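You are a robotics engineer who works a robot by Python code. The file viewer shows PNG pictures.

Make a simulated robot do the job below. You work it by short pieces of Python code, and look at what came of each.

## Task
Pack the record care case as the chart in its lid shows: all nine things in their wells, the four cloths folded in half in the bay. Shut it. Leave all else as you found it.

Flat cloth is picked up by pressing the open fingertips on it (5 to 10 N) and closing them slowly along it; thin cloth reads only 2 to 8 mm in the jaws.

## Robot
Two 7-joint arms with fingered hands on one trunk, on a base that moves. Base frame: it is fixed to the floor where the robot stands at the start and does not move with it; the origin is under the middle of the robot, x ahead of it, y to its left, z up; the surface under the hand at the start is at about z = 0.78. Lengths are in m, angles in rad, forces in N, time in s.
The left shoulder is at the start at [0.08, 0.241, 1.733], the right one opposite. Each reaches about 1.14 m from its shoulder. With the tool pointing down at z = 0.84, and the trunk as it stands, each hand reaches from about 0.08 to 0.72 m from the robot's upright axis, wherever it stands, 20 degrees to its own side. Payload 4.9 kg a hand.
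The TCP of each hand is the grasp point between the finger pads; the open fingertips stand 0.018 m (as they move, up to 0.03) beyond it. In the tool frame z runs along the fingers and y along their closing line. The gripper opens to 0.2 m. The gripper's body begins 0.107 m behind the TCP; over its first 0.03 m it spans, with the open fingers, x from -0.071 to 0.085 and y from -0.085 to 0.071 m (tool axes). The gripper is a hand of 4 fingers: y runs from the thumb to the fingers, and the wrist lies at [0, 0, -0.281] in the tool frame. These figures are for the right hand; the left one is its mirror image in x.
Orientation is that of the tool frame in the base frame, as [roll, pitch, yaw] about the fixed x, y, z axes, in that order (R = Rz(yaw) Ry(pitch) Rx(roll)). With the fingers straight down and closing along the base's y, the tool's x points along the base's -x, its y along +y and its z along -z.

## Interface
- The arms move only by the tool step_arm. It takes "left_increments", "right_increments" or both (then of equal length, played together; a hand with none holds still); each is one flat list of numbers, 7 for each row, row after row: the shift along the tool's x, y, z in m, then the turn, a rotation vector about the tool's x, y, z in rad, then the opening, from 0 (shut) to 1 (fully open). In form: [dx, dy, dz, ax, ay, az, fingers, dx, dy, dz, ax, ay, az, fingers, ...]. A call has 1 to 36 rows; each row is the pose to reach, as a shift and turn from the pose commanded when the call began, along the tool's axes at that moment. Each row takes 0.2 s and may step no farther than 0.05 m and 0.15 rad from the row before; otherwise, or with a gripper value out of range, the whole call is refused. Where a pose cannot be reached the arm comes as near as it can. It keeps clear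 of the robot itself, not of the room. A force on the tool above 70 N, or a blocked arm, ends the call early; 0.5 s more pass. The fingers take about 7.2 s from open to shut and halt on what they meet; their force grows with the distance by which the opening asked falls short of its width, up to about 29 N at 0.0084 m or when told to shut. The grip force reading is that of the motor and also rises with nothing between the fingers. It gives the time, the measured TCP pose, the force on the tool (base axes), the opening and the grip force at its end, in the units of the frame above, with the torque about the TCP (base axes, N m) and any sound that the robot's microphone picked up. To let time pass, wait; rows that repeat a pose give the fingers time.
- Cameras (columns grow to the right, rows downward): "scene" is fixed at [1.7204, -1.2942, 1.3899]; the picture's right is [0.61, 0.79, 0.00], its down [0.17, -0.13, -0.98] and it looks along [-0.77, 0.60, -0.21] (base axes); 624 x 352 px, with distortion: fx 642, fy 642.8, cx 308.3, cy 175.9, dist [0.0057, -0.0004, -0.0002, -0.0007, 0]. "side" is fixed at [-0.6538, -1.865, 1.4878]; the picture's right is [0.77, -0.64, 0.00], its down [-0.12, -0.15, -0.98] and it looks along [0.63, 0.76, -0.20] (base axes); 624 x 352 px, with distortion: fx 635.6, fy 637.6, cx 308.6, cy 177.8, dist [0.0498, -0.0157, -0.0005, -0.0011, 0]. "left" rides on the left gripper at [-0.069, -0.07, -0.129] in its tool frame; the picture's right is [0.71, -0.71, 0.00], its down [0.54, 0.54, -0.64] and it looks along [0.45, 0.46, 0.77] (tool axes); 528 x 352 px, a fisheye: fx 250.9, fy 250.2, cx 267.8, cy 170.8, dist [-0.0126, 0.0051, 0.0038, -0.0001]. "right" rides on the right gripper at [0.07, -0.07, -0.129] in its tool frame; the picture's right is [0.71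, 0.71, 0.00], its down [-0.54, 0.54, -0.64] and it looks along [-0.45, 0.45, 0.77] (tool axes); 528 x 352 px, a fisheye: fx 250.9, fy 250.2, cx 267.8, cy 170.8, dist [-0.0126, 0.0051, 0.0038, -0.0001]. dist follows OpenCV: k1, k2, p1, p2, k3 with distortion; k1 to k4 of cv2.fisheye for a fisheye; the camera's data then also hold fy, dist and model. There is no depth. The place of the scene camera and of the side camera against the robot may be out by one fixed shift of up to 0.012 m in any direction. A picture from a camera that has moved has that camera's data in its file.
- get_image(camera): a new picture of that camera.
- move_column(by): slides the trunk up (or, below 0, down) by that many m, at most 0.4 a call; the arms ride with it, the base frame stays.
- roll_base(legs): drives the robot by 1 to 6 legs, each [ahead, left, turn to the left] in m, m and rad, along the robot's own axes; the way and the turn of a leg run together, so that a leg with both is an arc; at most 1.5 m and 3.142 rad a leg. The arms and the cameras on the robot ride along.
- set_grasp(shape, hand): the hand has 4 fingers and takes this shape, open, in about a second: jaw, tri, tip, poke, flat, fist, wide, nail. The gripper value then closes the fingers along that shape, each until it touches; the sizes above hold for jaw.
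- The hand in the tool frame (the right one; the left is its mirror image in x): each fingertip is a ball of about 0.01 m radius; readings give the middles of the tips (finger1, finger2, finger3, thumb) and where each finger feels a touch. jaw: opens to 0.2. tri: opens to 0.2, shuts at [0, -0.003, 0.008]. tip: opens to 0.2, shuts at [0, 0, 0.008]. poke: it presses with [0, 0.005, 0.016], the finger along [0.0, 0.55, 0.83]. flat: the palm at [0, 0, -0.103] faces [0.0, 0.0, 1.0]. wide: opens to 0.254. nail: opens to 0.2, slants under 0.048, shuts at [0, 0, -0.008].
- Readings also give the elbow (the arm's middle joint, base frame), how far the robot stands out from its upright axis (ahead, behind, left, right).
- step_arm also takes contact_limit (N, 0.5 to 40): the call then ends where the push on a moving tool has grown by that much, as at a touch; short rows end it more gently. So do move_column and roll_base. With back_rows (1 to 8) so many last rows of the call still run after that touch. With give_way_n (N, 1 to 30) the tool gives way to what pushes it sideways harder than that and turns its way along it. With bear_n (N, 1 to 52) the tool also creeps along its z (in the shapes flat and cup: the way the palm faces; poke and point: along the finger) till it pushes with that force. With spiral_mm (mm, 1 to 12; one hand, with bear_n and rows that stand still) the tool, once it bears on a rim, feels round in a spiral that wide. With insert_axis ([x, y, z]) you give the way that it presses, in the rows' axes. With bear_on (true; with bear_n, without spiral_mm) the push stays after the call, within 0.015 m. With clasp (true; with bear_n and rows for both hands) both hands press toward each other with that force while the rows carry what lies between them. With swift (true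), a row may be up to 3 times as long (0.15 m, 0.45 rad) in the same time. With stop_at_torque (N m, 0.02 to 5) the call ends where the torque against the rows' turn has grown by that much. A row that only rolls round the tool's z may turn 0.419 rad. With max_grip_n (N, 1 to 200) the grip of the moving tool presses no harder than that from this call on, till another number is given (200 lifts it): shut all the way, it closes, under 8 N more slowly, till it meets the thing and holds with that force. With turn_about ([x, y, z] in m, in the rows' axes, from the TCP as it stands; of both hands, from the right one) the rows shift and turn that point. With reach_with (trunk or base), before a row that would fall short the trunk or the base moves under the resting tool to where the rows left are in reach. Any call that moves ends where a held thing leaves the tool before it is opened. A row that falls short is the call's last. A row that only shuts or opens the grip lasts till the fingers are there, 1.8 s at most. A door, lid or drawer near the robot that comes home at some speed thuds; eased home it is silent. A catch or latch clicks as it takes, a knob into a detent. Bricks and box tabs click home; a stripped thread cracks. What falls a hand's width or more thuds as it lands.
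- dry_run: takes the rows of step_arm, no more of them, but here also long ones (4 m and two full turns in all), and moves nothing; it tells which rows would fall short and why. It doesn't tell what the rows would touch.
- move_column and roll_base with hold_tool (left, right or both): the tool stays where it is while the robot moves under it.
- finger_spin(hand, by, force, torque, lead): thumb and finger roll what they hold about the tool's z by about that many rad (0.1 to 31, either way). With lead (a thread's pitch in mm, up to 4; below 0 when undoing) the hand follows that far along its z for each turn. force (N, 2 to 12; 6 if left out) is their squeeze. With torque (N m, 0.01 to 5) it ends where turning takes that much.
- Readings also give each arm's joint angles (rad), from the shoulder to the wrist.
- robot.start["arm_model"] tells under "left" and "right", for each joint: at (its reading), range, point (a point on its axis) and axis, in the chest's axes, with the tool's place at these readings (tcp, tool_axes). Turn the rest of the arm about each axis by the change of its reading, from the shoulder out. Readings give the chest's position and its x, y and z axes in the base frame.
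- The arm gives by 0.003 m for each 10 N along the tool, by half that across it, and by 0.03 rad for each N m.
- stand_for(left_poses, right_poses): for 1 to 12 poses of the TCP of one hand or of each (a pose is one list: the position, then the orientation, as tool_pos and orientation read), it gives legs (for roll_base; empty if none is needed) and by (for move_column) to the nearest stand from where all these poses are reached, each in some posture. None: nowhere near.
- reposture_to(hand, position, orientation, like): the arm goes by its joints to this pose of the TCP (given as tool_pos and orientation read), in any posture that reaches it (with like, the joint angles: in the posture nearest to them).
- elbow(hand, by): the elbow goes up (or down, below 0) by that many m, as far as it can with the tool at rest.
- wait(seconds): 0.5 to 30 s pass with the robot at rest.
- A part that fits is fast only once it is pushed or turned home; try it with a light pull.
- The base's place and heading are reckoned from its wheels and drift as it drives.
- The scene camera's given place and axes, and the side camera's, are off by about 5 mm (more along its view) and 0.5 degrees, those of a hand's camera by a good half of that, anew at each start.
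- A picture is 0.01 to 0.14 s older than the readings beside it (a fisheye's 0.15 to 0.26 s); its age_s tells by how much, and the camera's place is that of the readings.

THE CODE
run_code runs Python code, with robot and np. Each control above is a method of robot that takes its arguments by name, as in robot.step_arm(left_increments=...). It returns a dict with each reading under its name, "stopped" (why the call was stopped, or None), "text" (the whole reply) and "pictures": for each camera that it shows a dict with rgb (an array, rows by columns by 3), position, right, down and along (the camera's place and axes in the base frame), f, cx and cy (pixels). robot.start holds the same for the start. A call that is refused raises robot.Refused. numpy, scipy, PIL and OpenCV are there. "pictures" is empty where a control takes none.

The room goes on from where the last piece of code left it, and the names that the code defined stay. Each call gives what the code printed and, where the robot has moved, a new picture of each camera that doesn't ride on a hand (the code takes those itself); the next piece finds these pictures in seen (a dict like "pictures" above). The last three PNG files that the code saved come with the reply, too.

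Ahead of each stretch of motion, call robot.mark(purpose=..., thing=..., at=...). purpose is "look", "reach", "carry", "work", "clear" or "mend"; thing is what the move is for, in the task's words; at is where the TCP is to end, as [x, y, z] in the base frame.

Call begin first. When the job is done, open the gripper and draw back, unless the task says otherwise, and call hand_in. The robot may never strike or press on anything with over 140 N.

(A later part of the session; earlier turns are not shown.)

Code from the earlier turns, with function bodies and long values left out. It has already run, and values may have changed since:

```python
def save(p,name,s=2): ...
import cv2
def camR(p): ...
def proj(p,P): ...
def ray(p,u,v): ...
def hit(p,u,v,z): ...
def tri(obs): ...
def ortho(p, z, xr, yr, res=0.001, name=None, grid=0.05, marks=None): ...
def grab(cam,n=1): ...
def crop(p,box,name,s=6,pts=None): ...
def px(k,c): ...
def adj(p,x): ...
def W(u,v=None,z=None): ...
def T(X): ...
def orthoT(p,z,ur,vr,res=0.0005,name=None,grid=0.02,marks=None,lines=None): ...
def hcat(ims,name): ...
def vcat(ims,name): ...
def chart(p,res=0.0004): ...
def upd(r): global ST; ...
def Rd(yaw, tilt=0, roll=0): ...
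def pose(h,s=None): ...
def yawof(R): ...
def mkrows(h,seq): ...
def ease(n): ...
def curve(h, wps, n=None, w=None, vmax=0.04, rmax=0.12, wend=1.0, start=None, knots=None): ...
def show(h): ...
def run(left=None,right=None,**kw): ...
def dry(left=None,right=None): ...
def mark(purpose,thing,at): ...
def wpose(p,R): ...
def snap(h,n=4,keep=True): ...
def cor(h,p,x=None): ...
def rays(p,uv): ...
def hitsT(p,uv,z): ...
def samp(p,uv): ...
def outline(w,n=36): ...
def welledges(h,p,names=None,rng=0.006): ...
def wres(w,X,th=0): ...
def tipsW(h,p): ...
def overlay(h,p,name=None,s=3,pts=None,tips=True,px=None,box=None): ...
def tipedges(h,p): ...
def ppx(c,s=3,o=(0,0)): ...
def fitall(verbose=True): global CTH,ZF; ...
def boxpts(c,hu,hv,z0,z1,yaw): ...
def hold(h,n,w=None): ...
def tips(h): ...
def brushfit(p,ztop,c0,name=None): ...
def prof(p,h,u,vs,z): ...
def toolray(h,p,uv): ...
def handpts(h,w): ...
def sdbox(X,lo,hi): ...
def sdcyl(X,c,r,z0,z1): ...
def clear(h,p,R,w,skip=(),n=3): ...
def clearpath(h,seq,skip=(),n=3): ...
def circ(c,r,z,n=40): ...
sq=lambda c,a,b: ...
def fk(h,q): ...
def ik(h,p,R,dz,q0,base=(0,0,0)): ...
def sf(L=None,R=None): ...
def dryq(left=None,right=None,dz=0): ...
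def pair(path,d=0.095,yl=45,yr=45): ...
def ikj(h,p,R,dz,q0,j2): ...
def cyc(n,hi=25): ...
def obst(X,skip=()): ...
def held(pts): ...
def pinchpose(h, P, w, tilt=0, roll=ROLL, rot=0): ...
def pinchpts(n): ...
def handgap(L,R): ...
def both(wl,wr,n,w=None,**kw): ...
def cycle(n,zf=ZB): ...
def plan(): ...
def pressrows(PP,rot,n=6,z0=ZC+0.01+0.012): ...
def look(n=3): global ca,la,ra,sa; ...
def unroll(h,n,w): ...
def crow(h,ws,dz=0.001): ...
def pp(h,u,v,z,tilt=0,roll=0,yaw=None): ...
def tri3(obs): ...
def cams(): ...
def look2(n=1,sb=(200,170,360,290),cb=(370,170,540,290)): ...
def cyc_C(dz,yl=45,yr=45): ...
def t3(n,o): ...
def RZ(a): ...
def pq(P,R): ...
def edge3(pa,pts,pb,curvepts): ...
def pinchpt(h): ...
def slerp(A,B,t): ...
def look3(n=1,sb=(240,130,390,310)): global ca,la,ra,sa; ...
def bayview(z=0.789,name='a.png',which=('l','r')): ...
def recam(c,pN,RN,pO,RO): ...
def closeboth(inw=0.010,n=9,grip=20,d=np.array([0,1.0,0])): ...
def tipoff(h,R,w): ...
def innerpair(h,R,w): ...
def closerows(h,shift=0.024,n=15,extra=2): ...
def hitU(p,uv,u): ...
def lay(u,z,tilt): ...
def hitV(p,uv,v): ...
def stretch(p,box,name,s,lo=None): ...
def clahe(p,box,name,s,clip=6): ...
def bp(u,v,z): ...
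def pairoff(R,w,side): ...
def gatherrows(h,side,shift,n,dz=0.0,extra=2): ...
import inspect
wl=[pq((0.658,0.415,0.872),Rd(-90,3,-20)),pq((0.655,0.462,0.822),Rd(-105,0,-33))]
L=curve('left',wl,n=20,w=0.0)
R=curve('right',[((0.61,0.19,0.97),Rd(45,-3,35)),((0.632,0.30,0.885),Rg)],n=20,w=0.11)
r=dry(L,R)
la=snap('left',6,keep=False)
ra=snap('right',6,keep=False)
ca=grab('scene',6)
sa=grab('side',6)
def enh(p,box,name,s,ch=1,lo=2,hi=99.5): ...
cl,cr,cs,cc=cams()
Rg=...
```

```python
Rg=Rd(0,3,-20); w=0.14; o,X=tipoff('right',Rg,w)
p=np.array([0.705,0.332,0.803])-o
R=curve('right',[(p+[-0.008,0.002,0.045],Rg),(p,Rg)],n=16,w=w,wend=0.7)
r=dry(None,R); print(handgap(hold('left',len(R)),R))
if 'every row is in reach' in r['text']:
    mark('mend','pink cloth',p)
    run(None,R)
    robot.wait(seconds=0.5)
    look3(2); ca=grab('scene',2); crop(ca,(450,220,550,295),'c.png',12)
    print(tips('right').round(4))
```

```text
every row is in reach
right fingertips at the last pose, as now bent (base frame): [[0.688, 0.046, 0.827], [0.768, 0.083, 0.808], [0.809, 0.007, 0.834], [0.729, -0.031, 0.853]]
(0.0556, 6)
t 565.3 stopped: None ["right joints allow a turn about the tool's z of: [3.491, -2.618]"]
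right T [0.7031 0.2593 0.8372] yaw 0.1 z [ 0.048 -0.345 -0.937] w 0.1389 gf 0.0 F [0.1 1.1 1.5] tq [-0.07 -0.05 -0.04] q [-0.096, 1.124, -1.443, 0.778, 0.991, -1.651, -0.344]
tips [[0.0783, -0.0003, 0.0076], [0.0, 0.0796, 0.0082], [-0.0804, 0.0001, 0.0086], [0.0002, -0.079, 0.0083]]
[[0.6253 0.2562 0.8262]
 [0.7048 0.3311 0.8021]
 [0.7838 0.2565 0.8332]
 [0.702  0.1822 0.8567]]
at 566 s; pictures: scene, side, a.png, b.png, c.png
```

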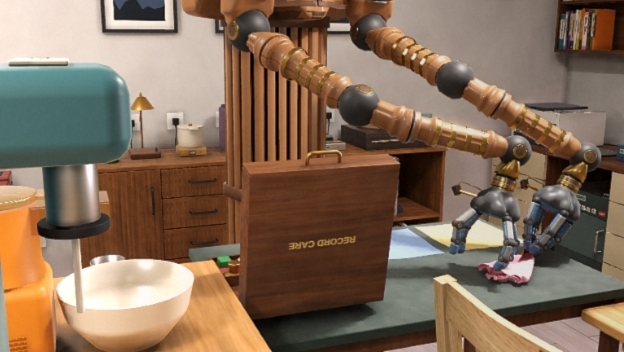

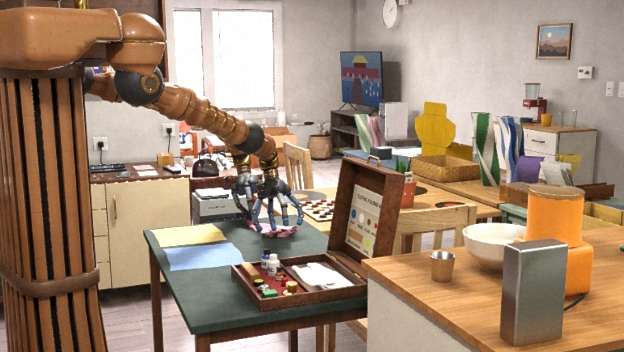

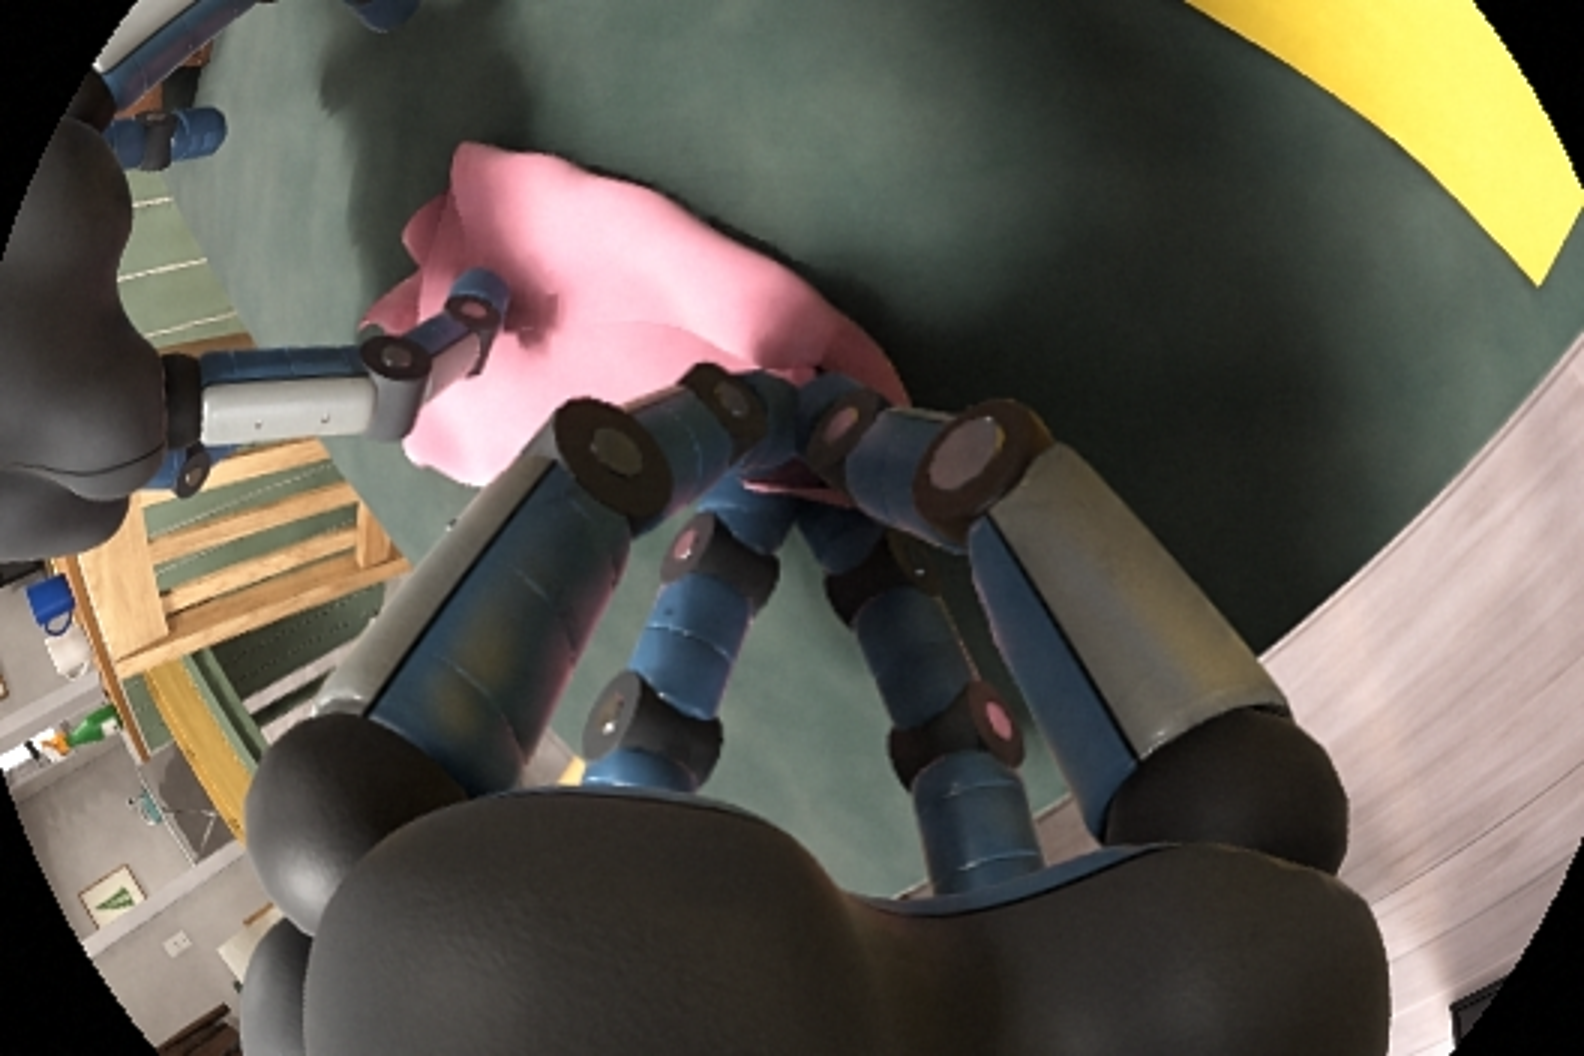

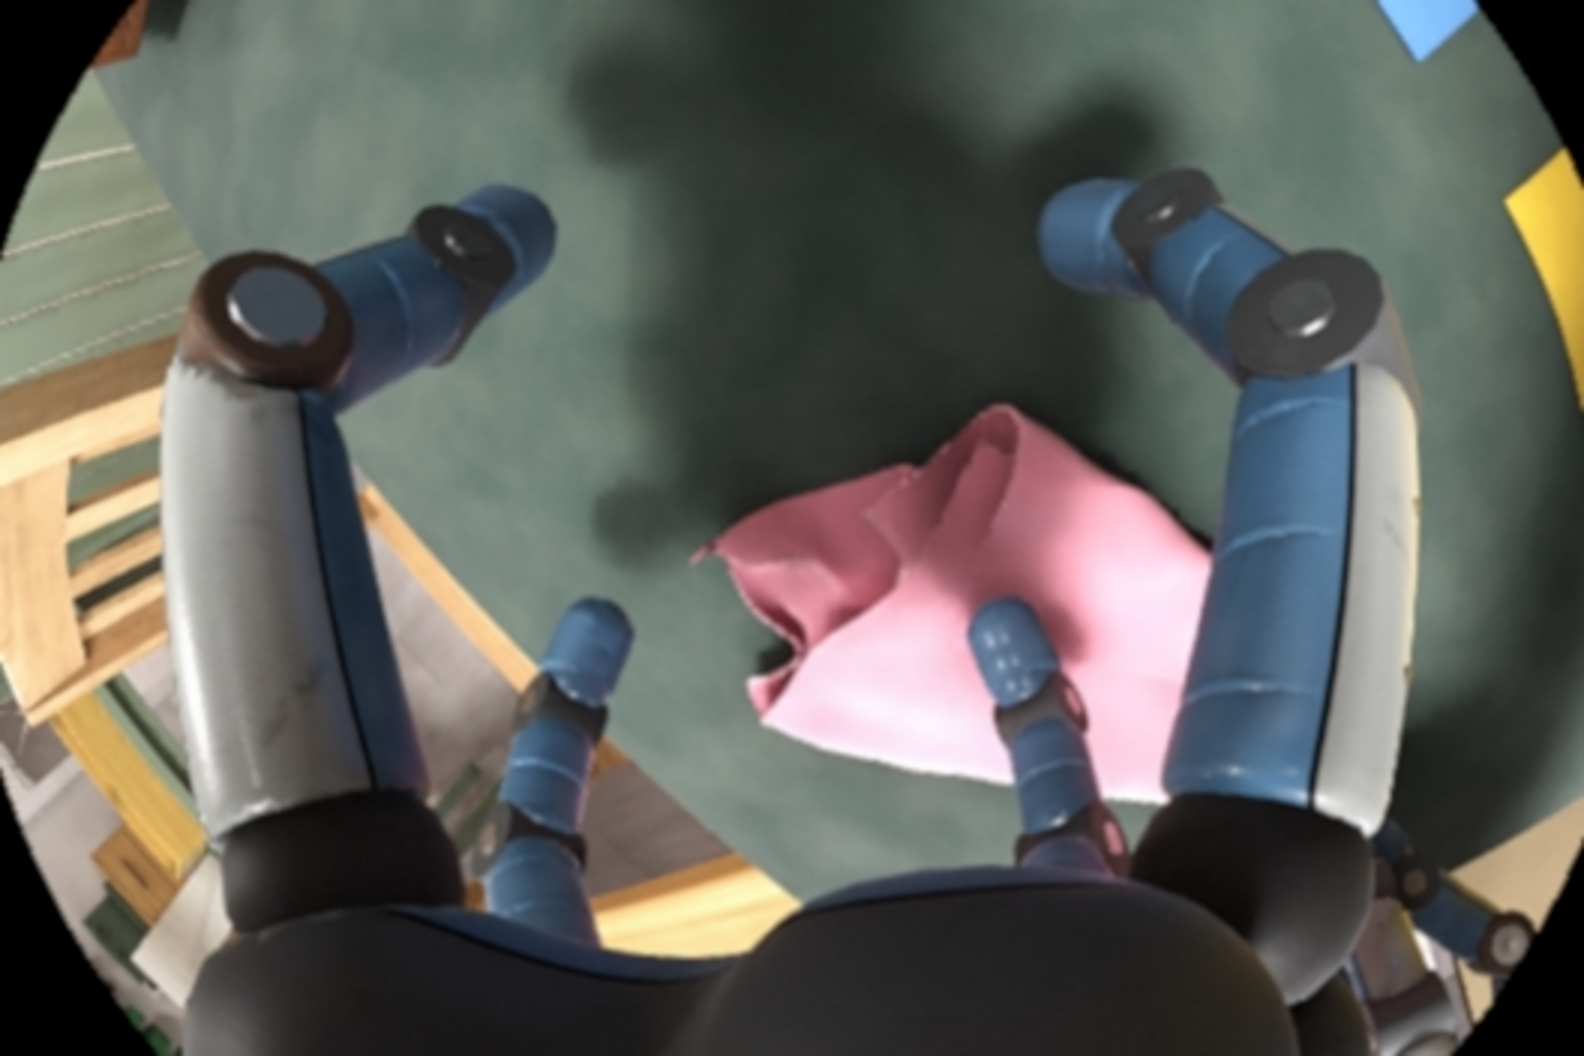

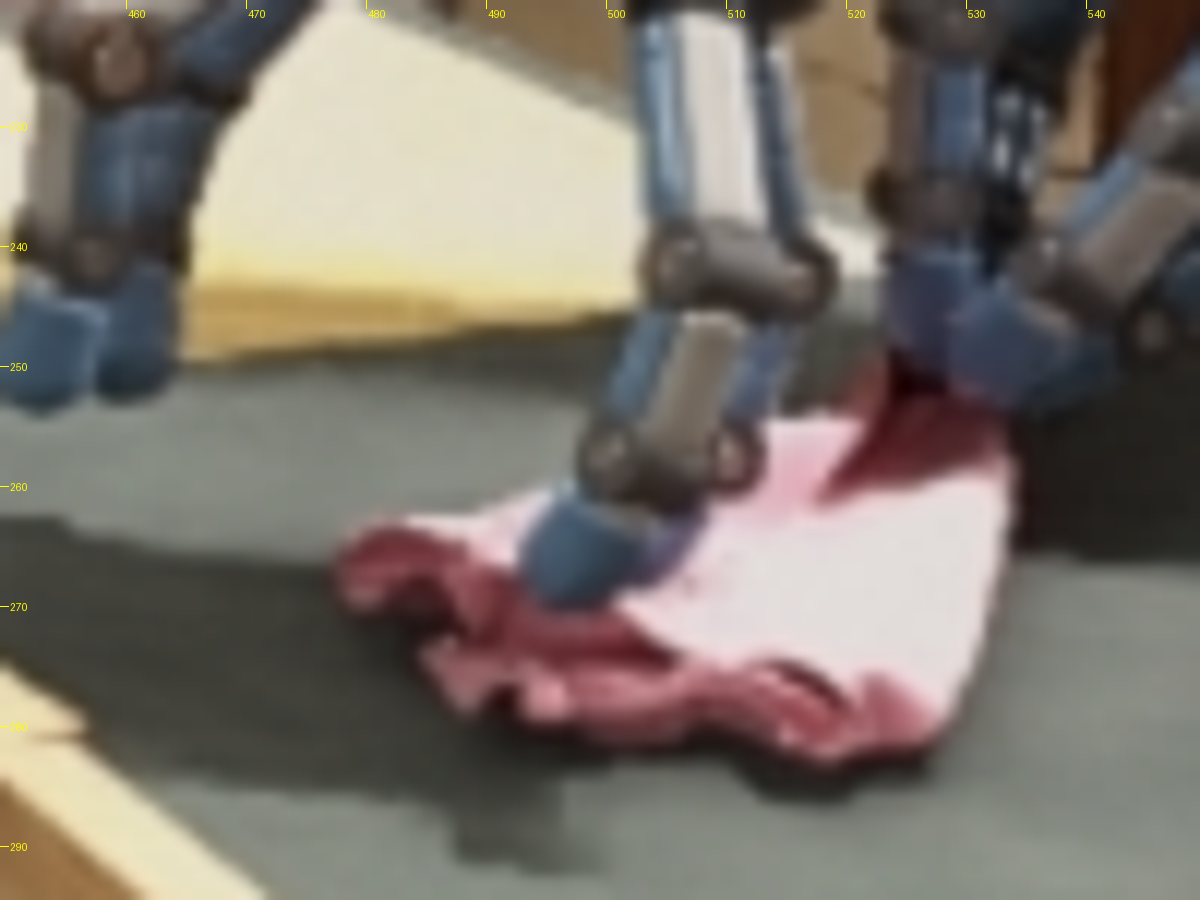

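```python
p,Rg=pose('right')
d=np.array([-0.975,-0.2,0])
R=[(p+d*0.06*s+[0,0,-0.003*s],Rg,0.7) for s in ease(9)]
mark('mend','pink cloth',R[-1][0])
run(None,R)
robot.wait(seconds=0.5)
look3(2); ca=grab('scene',2); crop(ca,(450,220,550,295),'c.png',12)
print(tips('right').round(4))
```

```text
t 568.1 stopped: None ["right joints allow a turn about the tool's z of: [3.491, -2.793]"]
right T [0.6448 0.2468 0.8354] yaw 0.1 z [ 0.048 -0.345 -0.937] w 0.1389 gf 0.1 F [ 1.6  0.1 -0.2] tq [ 0.03  0.4  -0.23] q [0.016, 1.073, -1.496, 1.065, 0.981, -1.731, -0.176]
tips [[0.0783, -0.0003, 0.0076], [0.0, 0.0796, 0.0082], [-0.0804, 0.0001, 0.0086], [0.0002, -0.079, 0.0083]]
[[0.5669 0.2438 0.8244]
 [0.6465 0.3187 0.8003]
 [0.7255 0.2441 0.8314]
 [0.6437 0.1698 0.8549]]
at 569 s; pictures: scene, side, a.png, b.png, c.png
```

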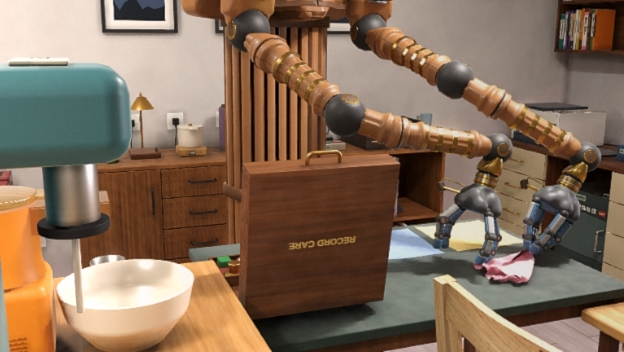

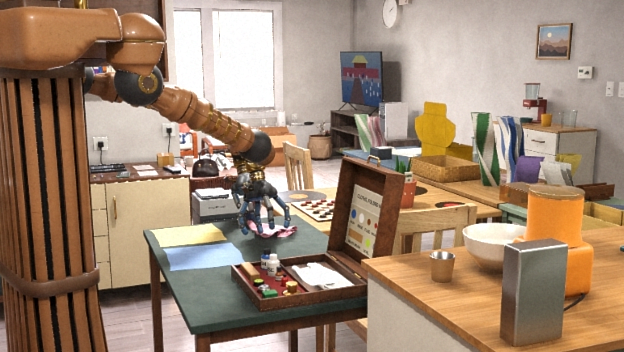

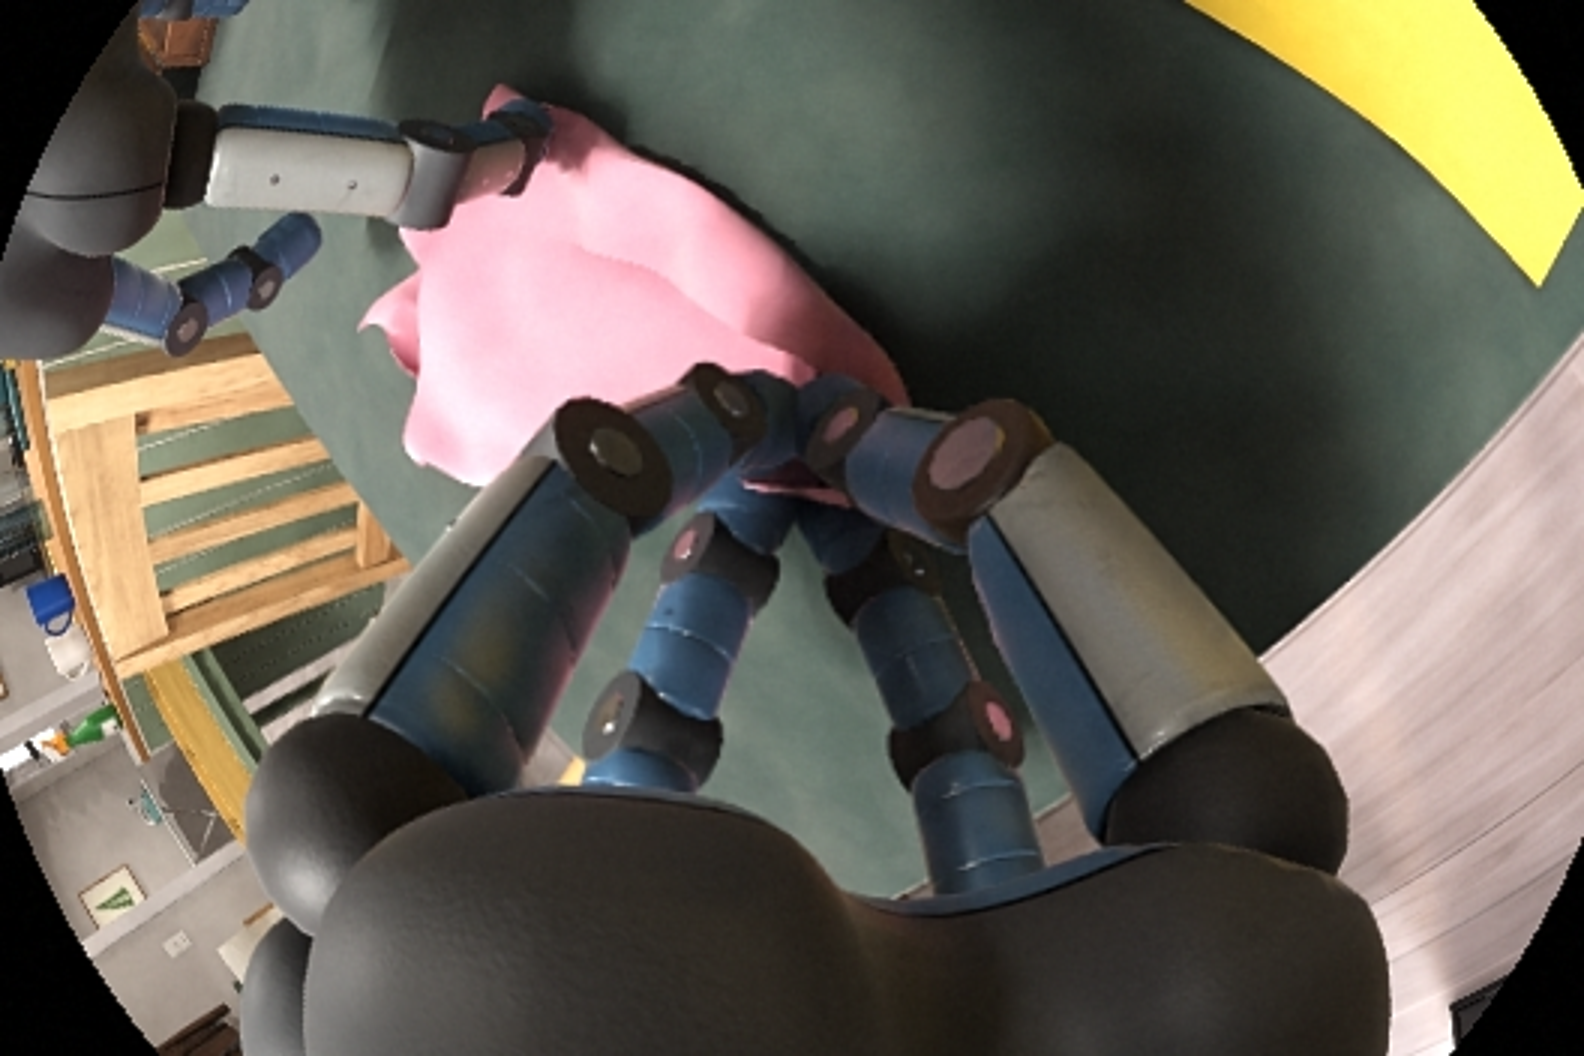

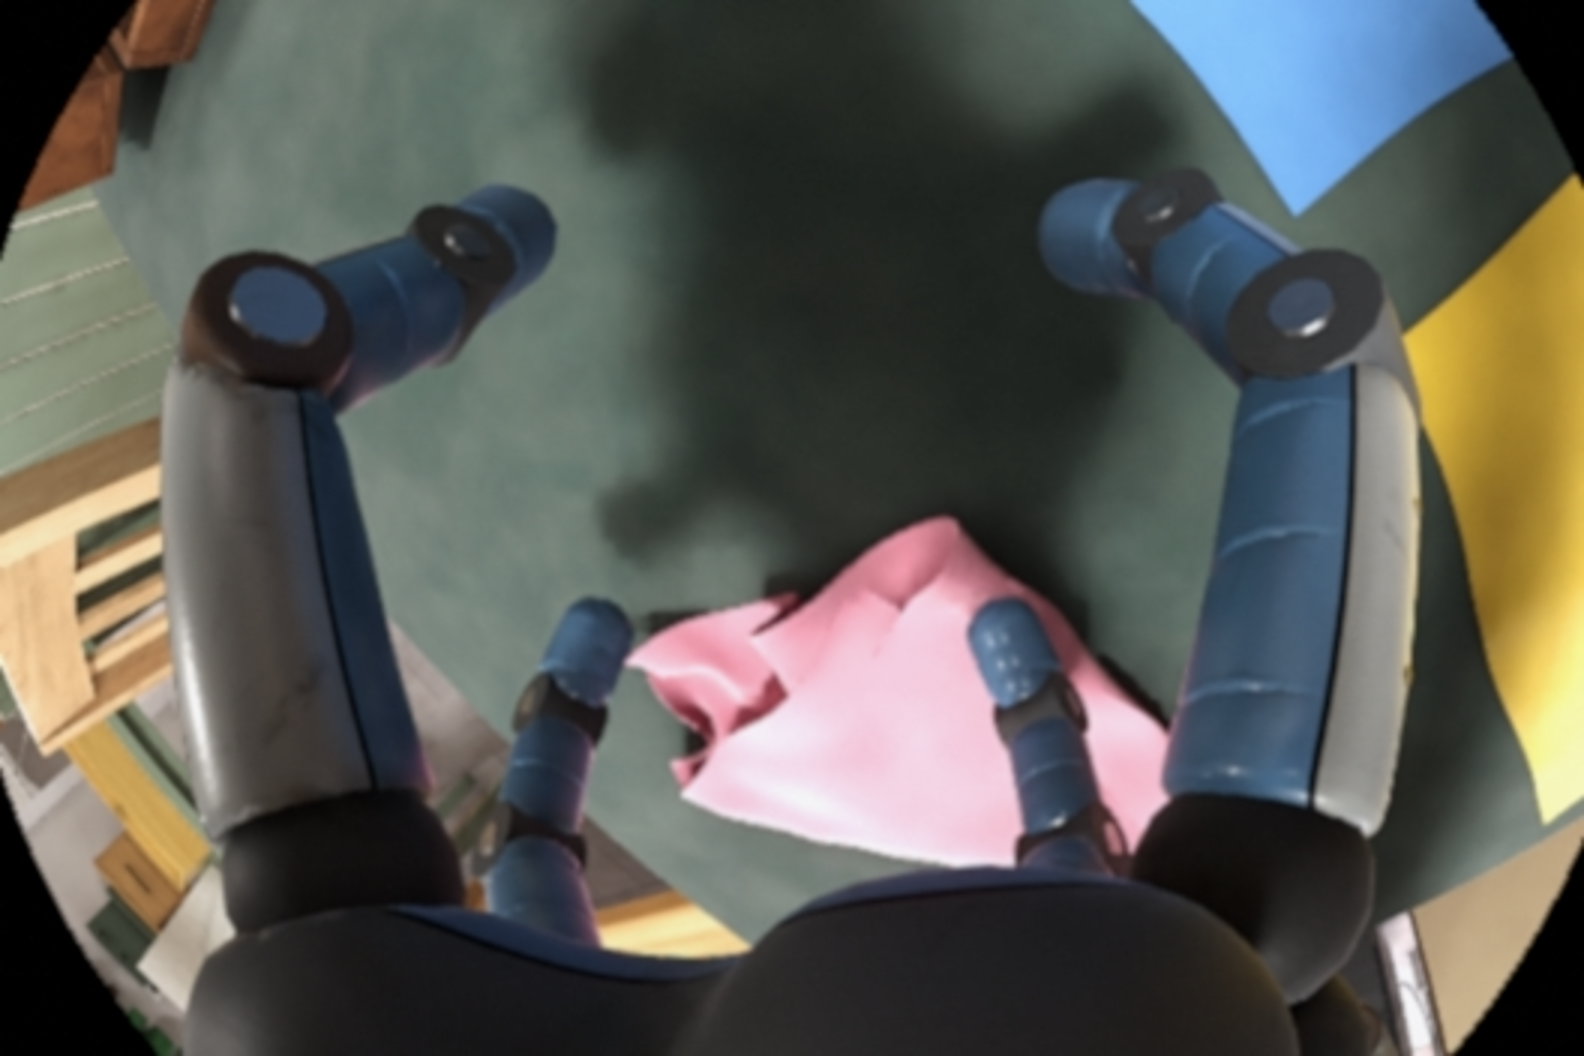

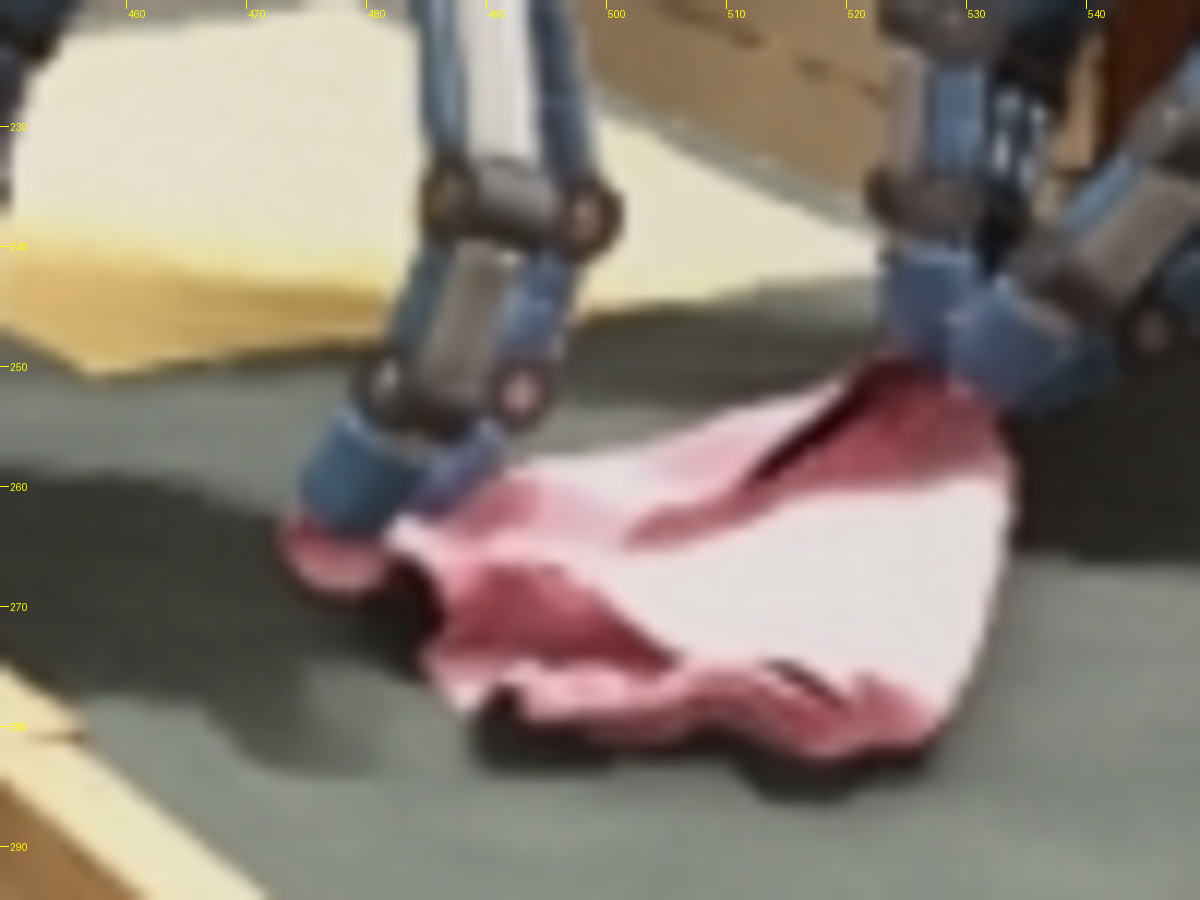

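```python
la=snap('left',6,keep=False); ra=snap('right',6,keep=False)
cl,cr,cs,cc=cams()
enh(ra,(240,165,400,295),'a.png',9)
enh(la,(120,20,300,150),'b.png',8)
hcat([orthoT(c,0.795,(0.58,0.86),(0.22,0.50),0.0004) for c in (cl,cr)],'c.png')
```

```text
at 569 s; pictures: a.png, b.png, c.png
```

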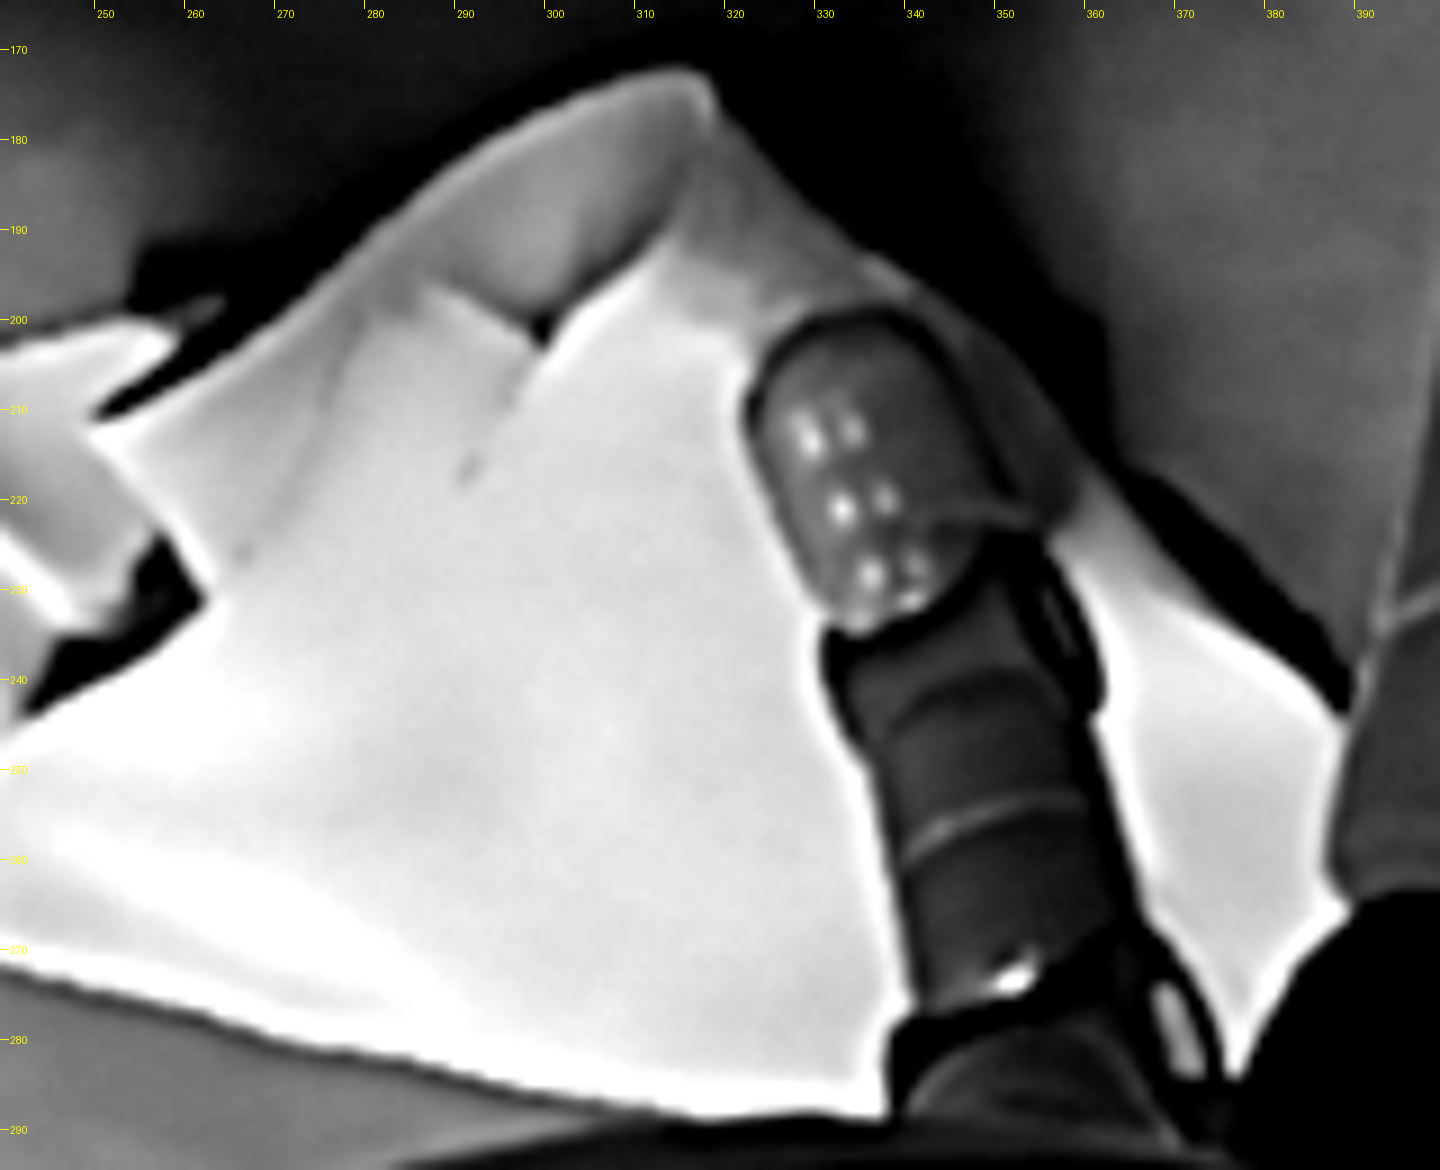

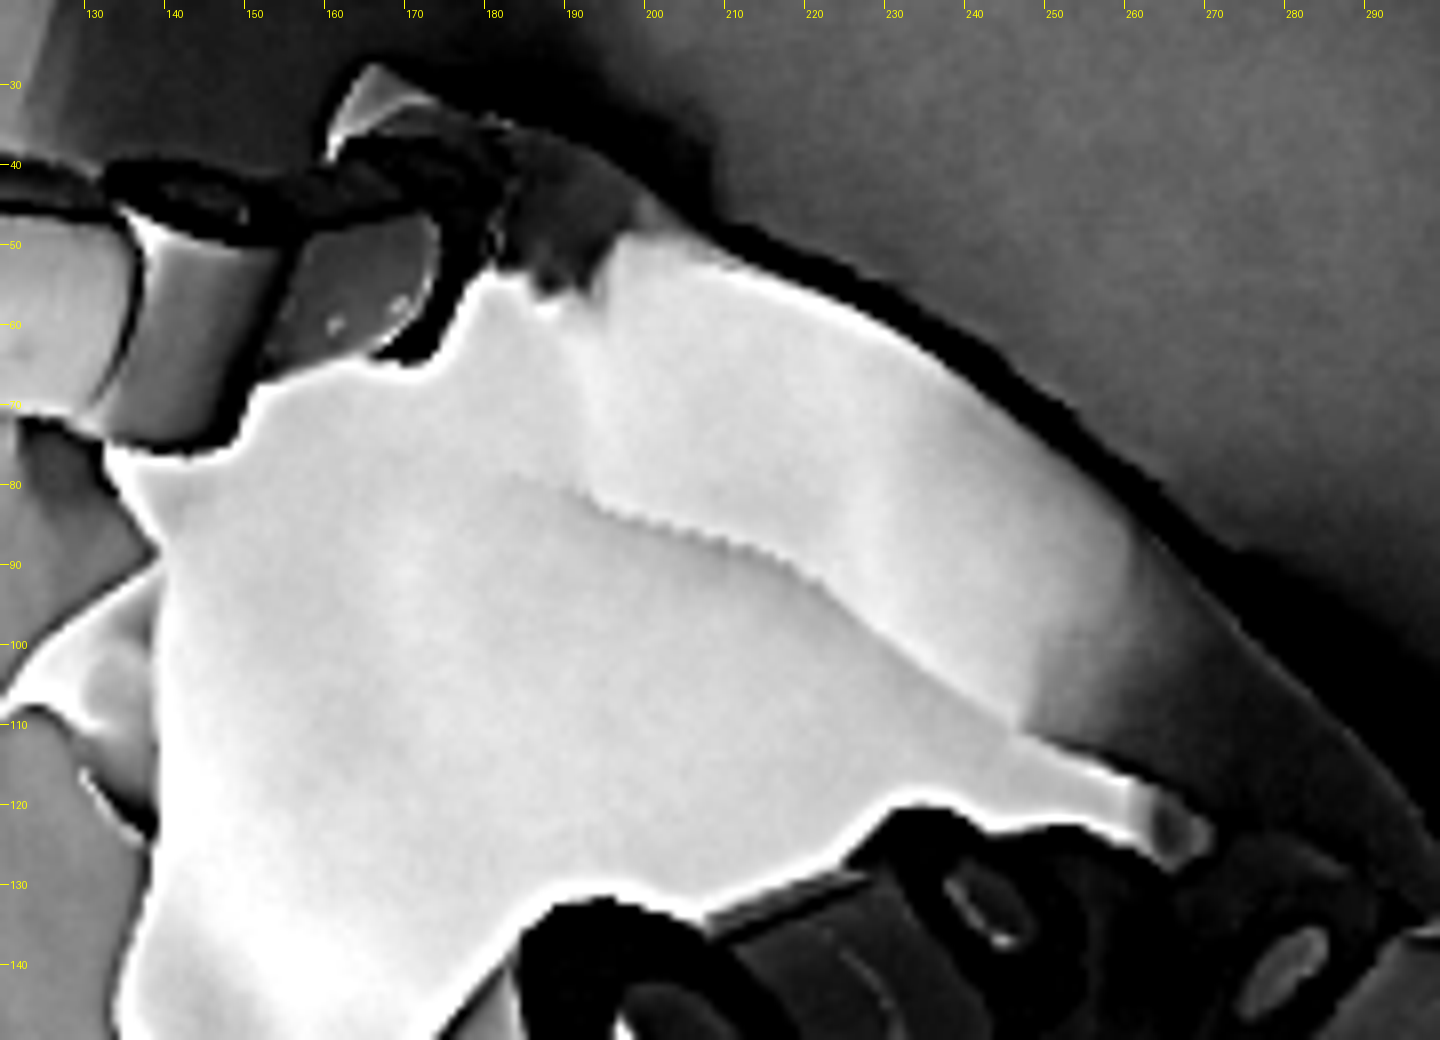

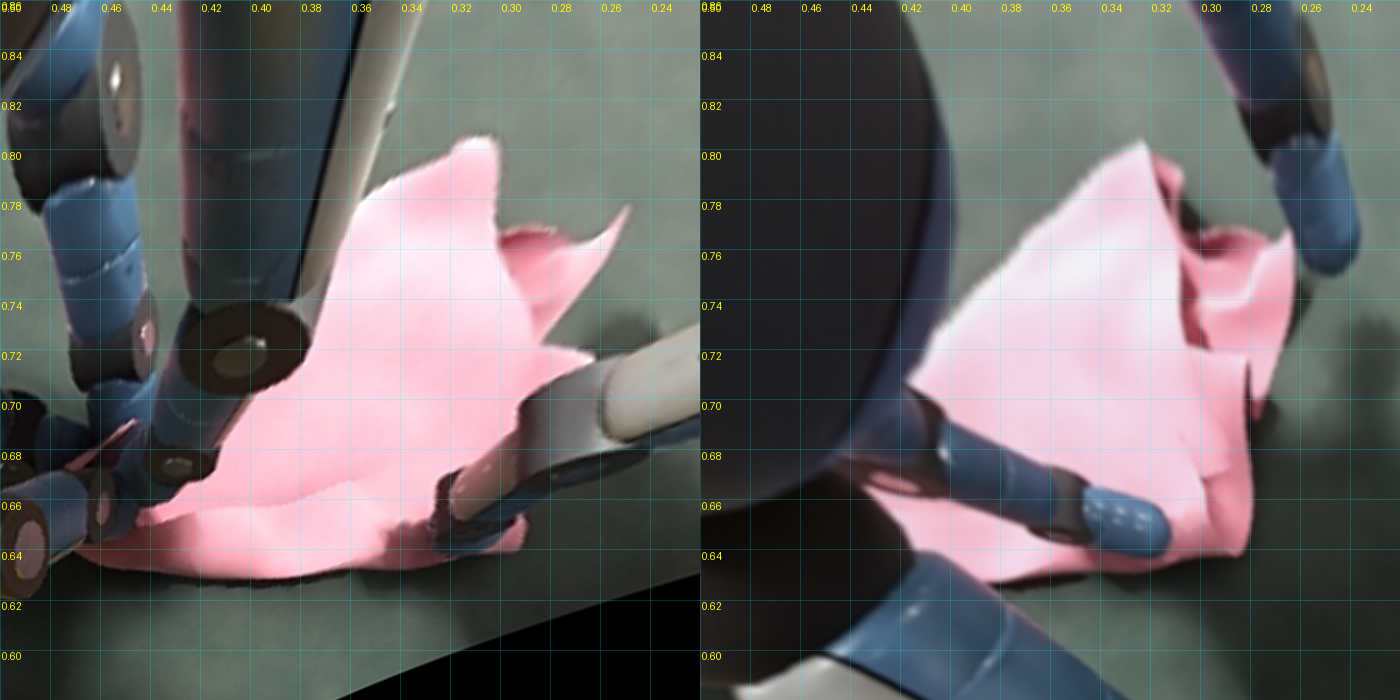

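```python
p,Rg=pose('right'); o,X=tipoff('right',Rg,0.139)
def tp(u,v,z): return np.array([u,v,z])-o
R=curve('right',[(tp(0.648,0.319,0.818),Rg),(tp(0.672,0.316,0.820),Rg),(tp(0.677,0.315,0.799),Rg)],n=9,w=0.14)
mark('mend','pink cloth',R[-1][0])
run(None,R)
robot.wait(seconds=0.5)
look3(2); enh(ra,(240,165,400,295),'c.png',9)
print(tips('right').round(4))
```

```text
t 570.7 stopped: None ["right joints allow a turn about the tool's z of: [3.491, -2.793]"]
right T [0.6749 0.2432 0.8335] yaw 0.1 z [ 0.047 -0.345 -0.937] w 0.1389 gf 0.1 F [-0.5  1.6  0.9] tq [-0.29 -0.06 -0.1 ] q [-0.003, 1.098, -1.494, 0.967, 0.995, -1.693, -0.244]
tips [[0.0783, -0.0003, 0.0076], [0.0, 0.0796, 0.0082], [-0.0804, 0.0001, 0.0086], [0.0002, -0.079, 0.0083]]
[[0.597  0.2401 0.8226]
 [0.6765 0.315  0.7984]
 [0.7556 0.2404 0.8293]
 [0.6739 0.1661 0.853 ]]
at 571 s; pictures: scene, side, a.png, b.png, c.png
```

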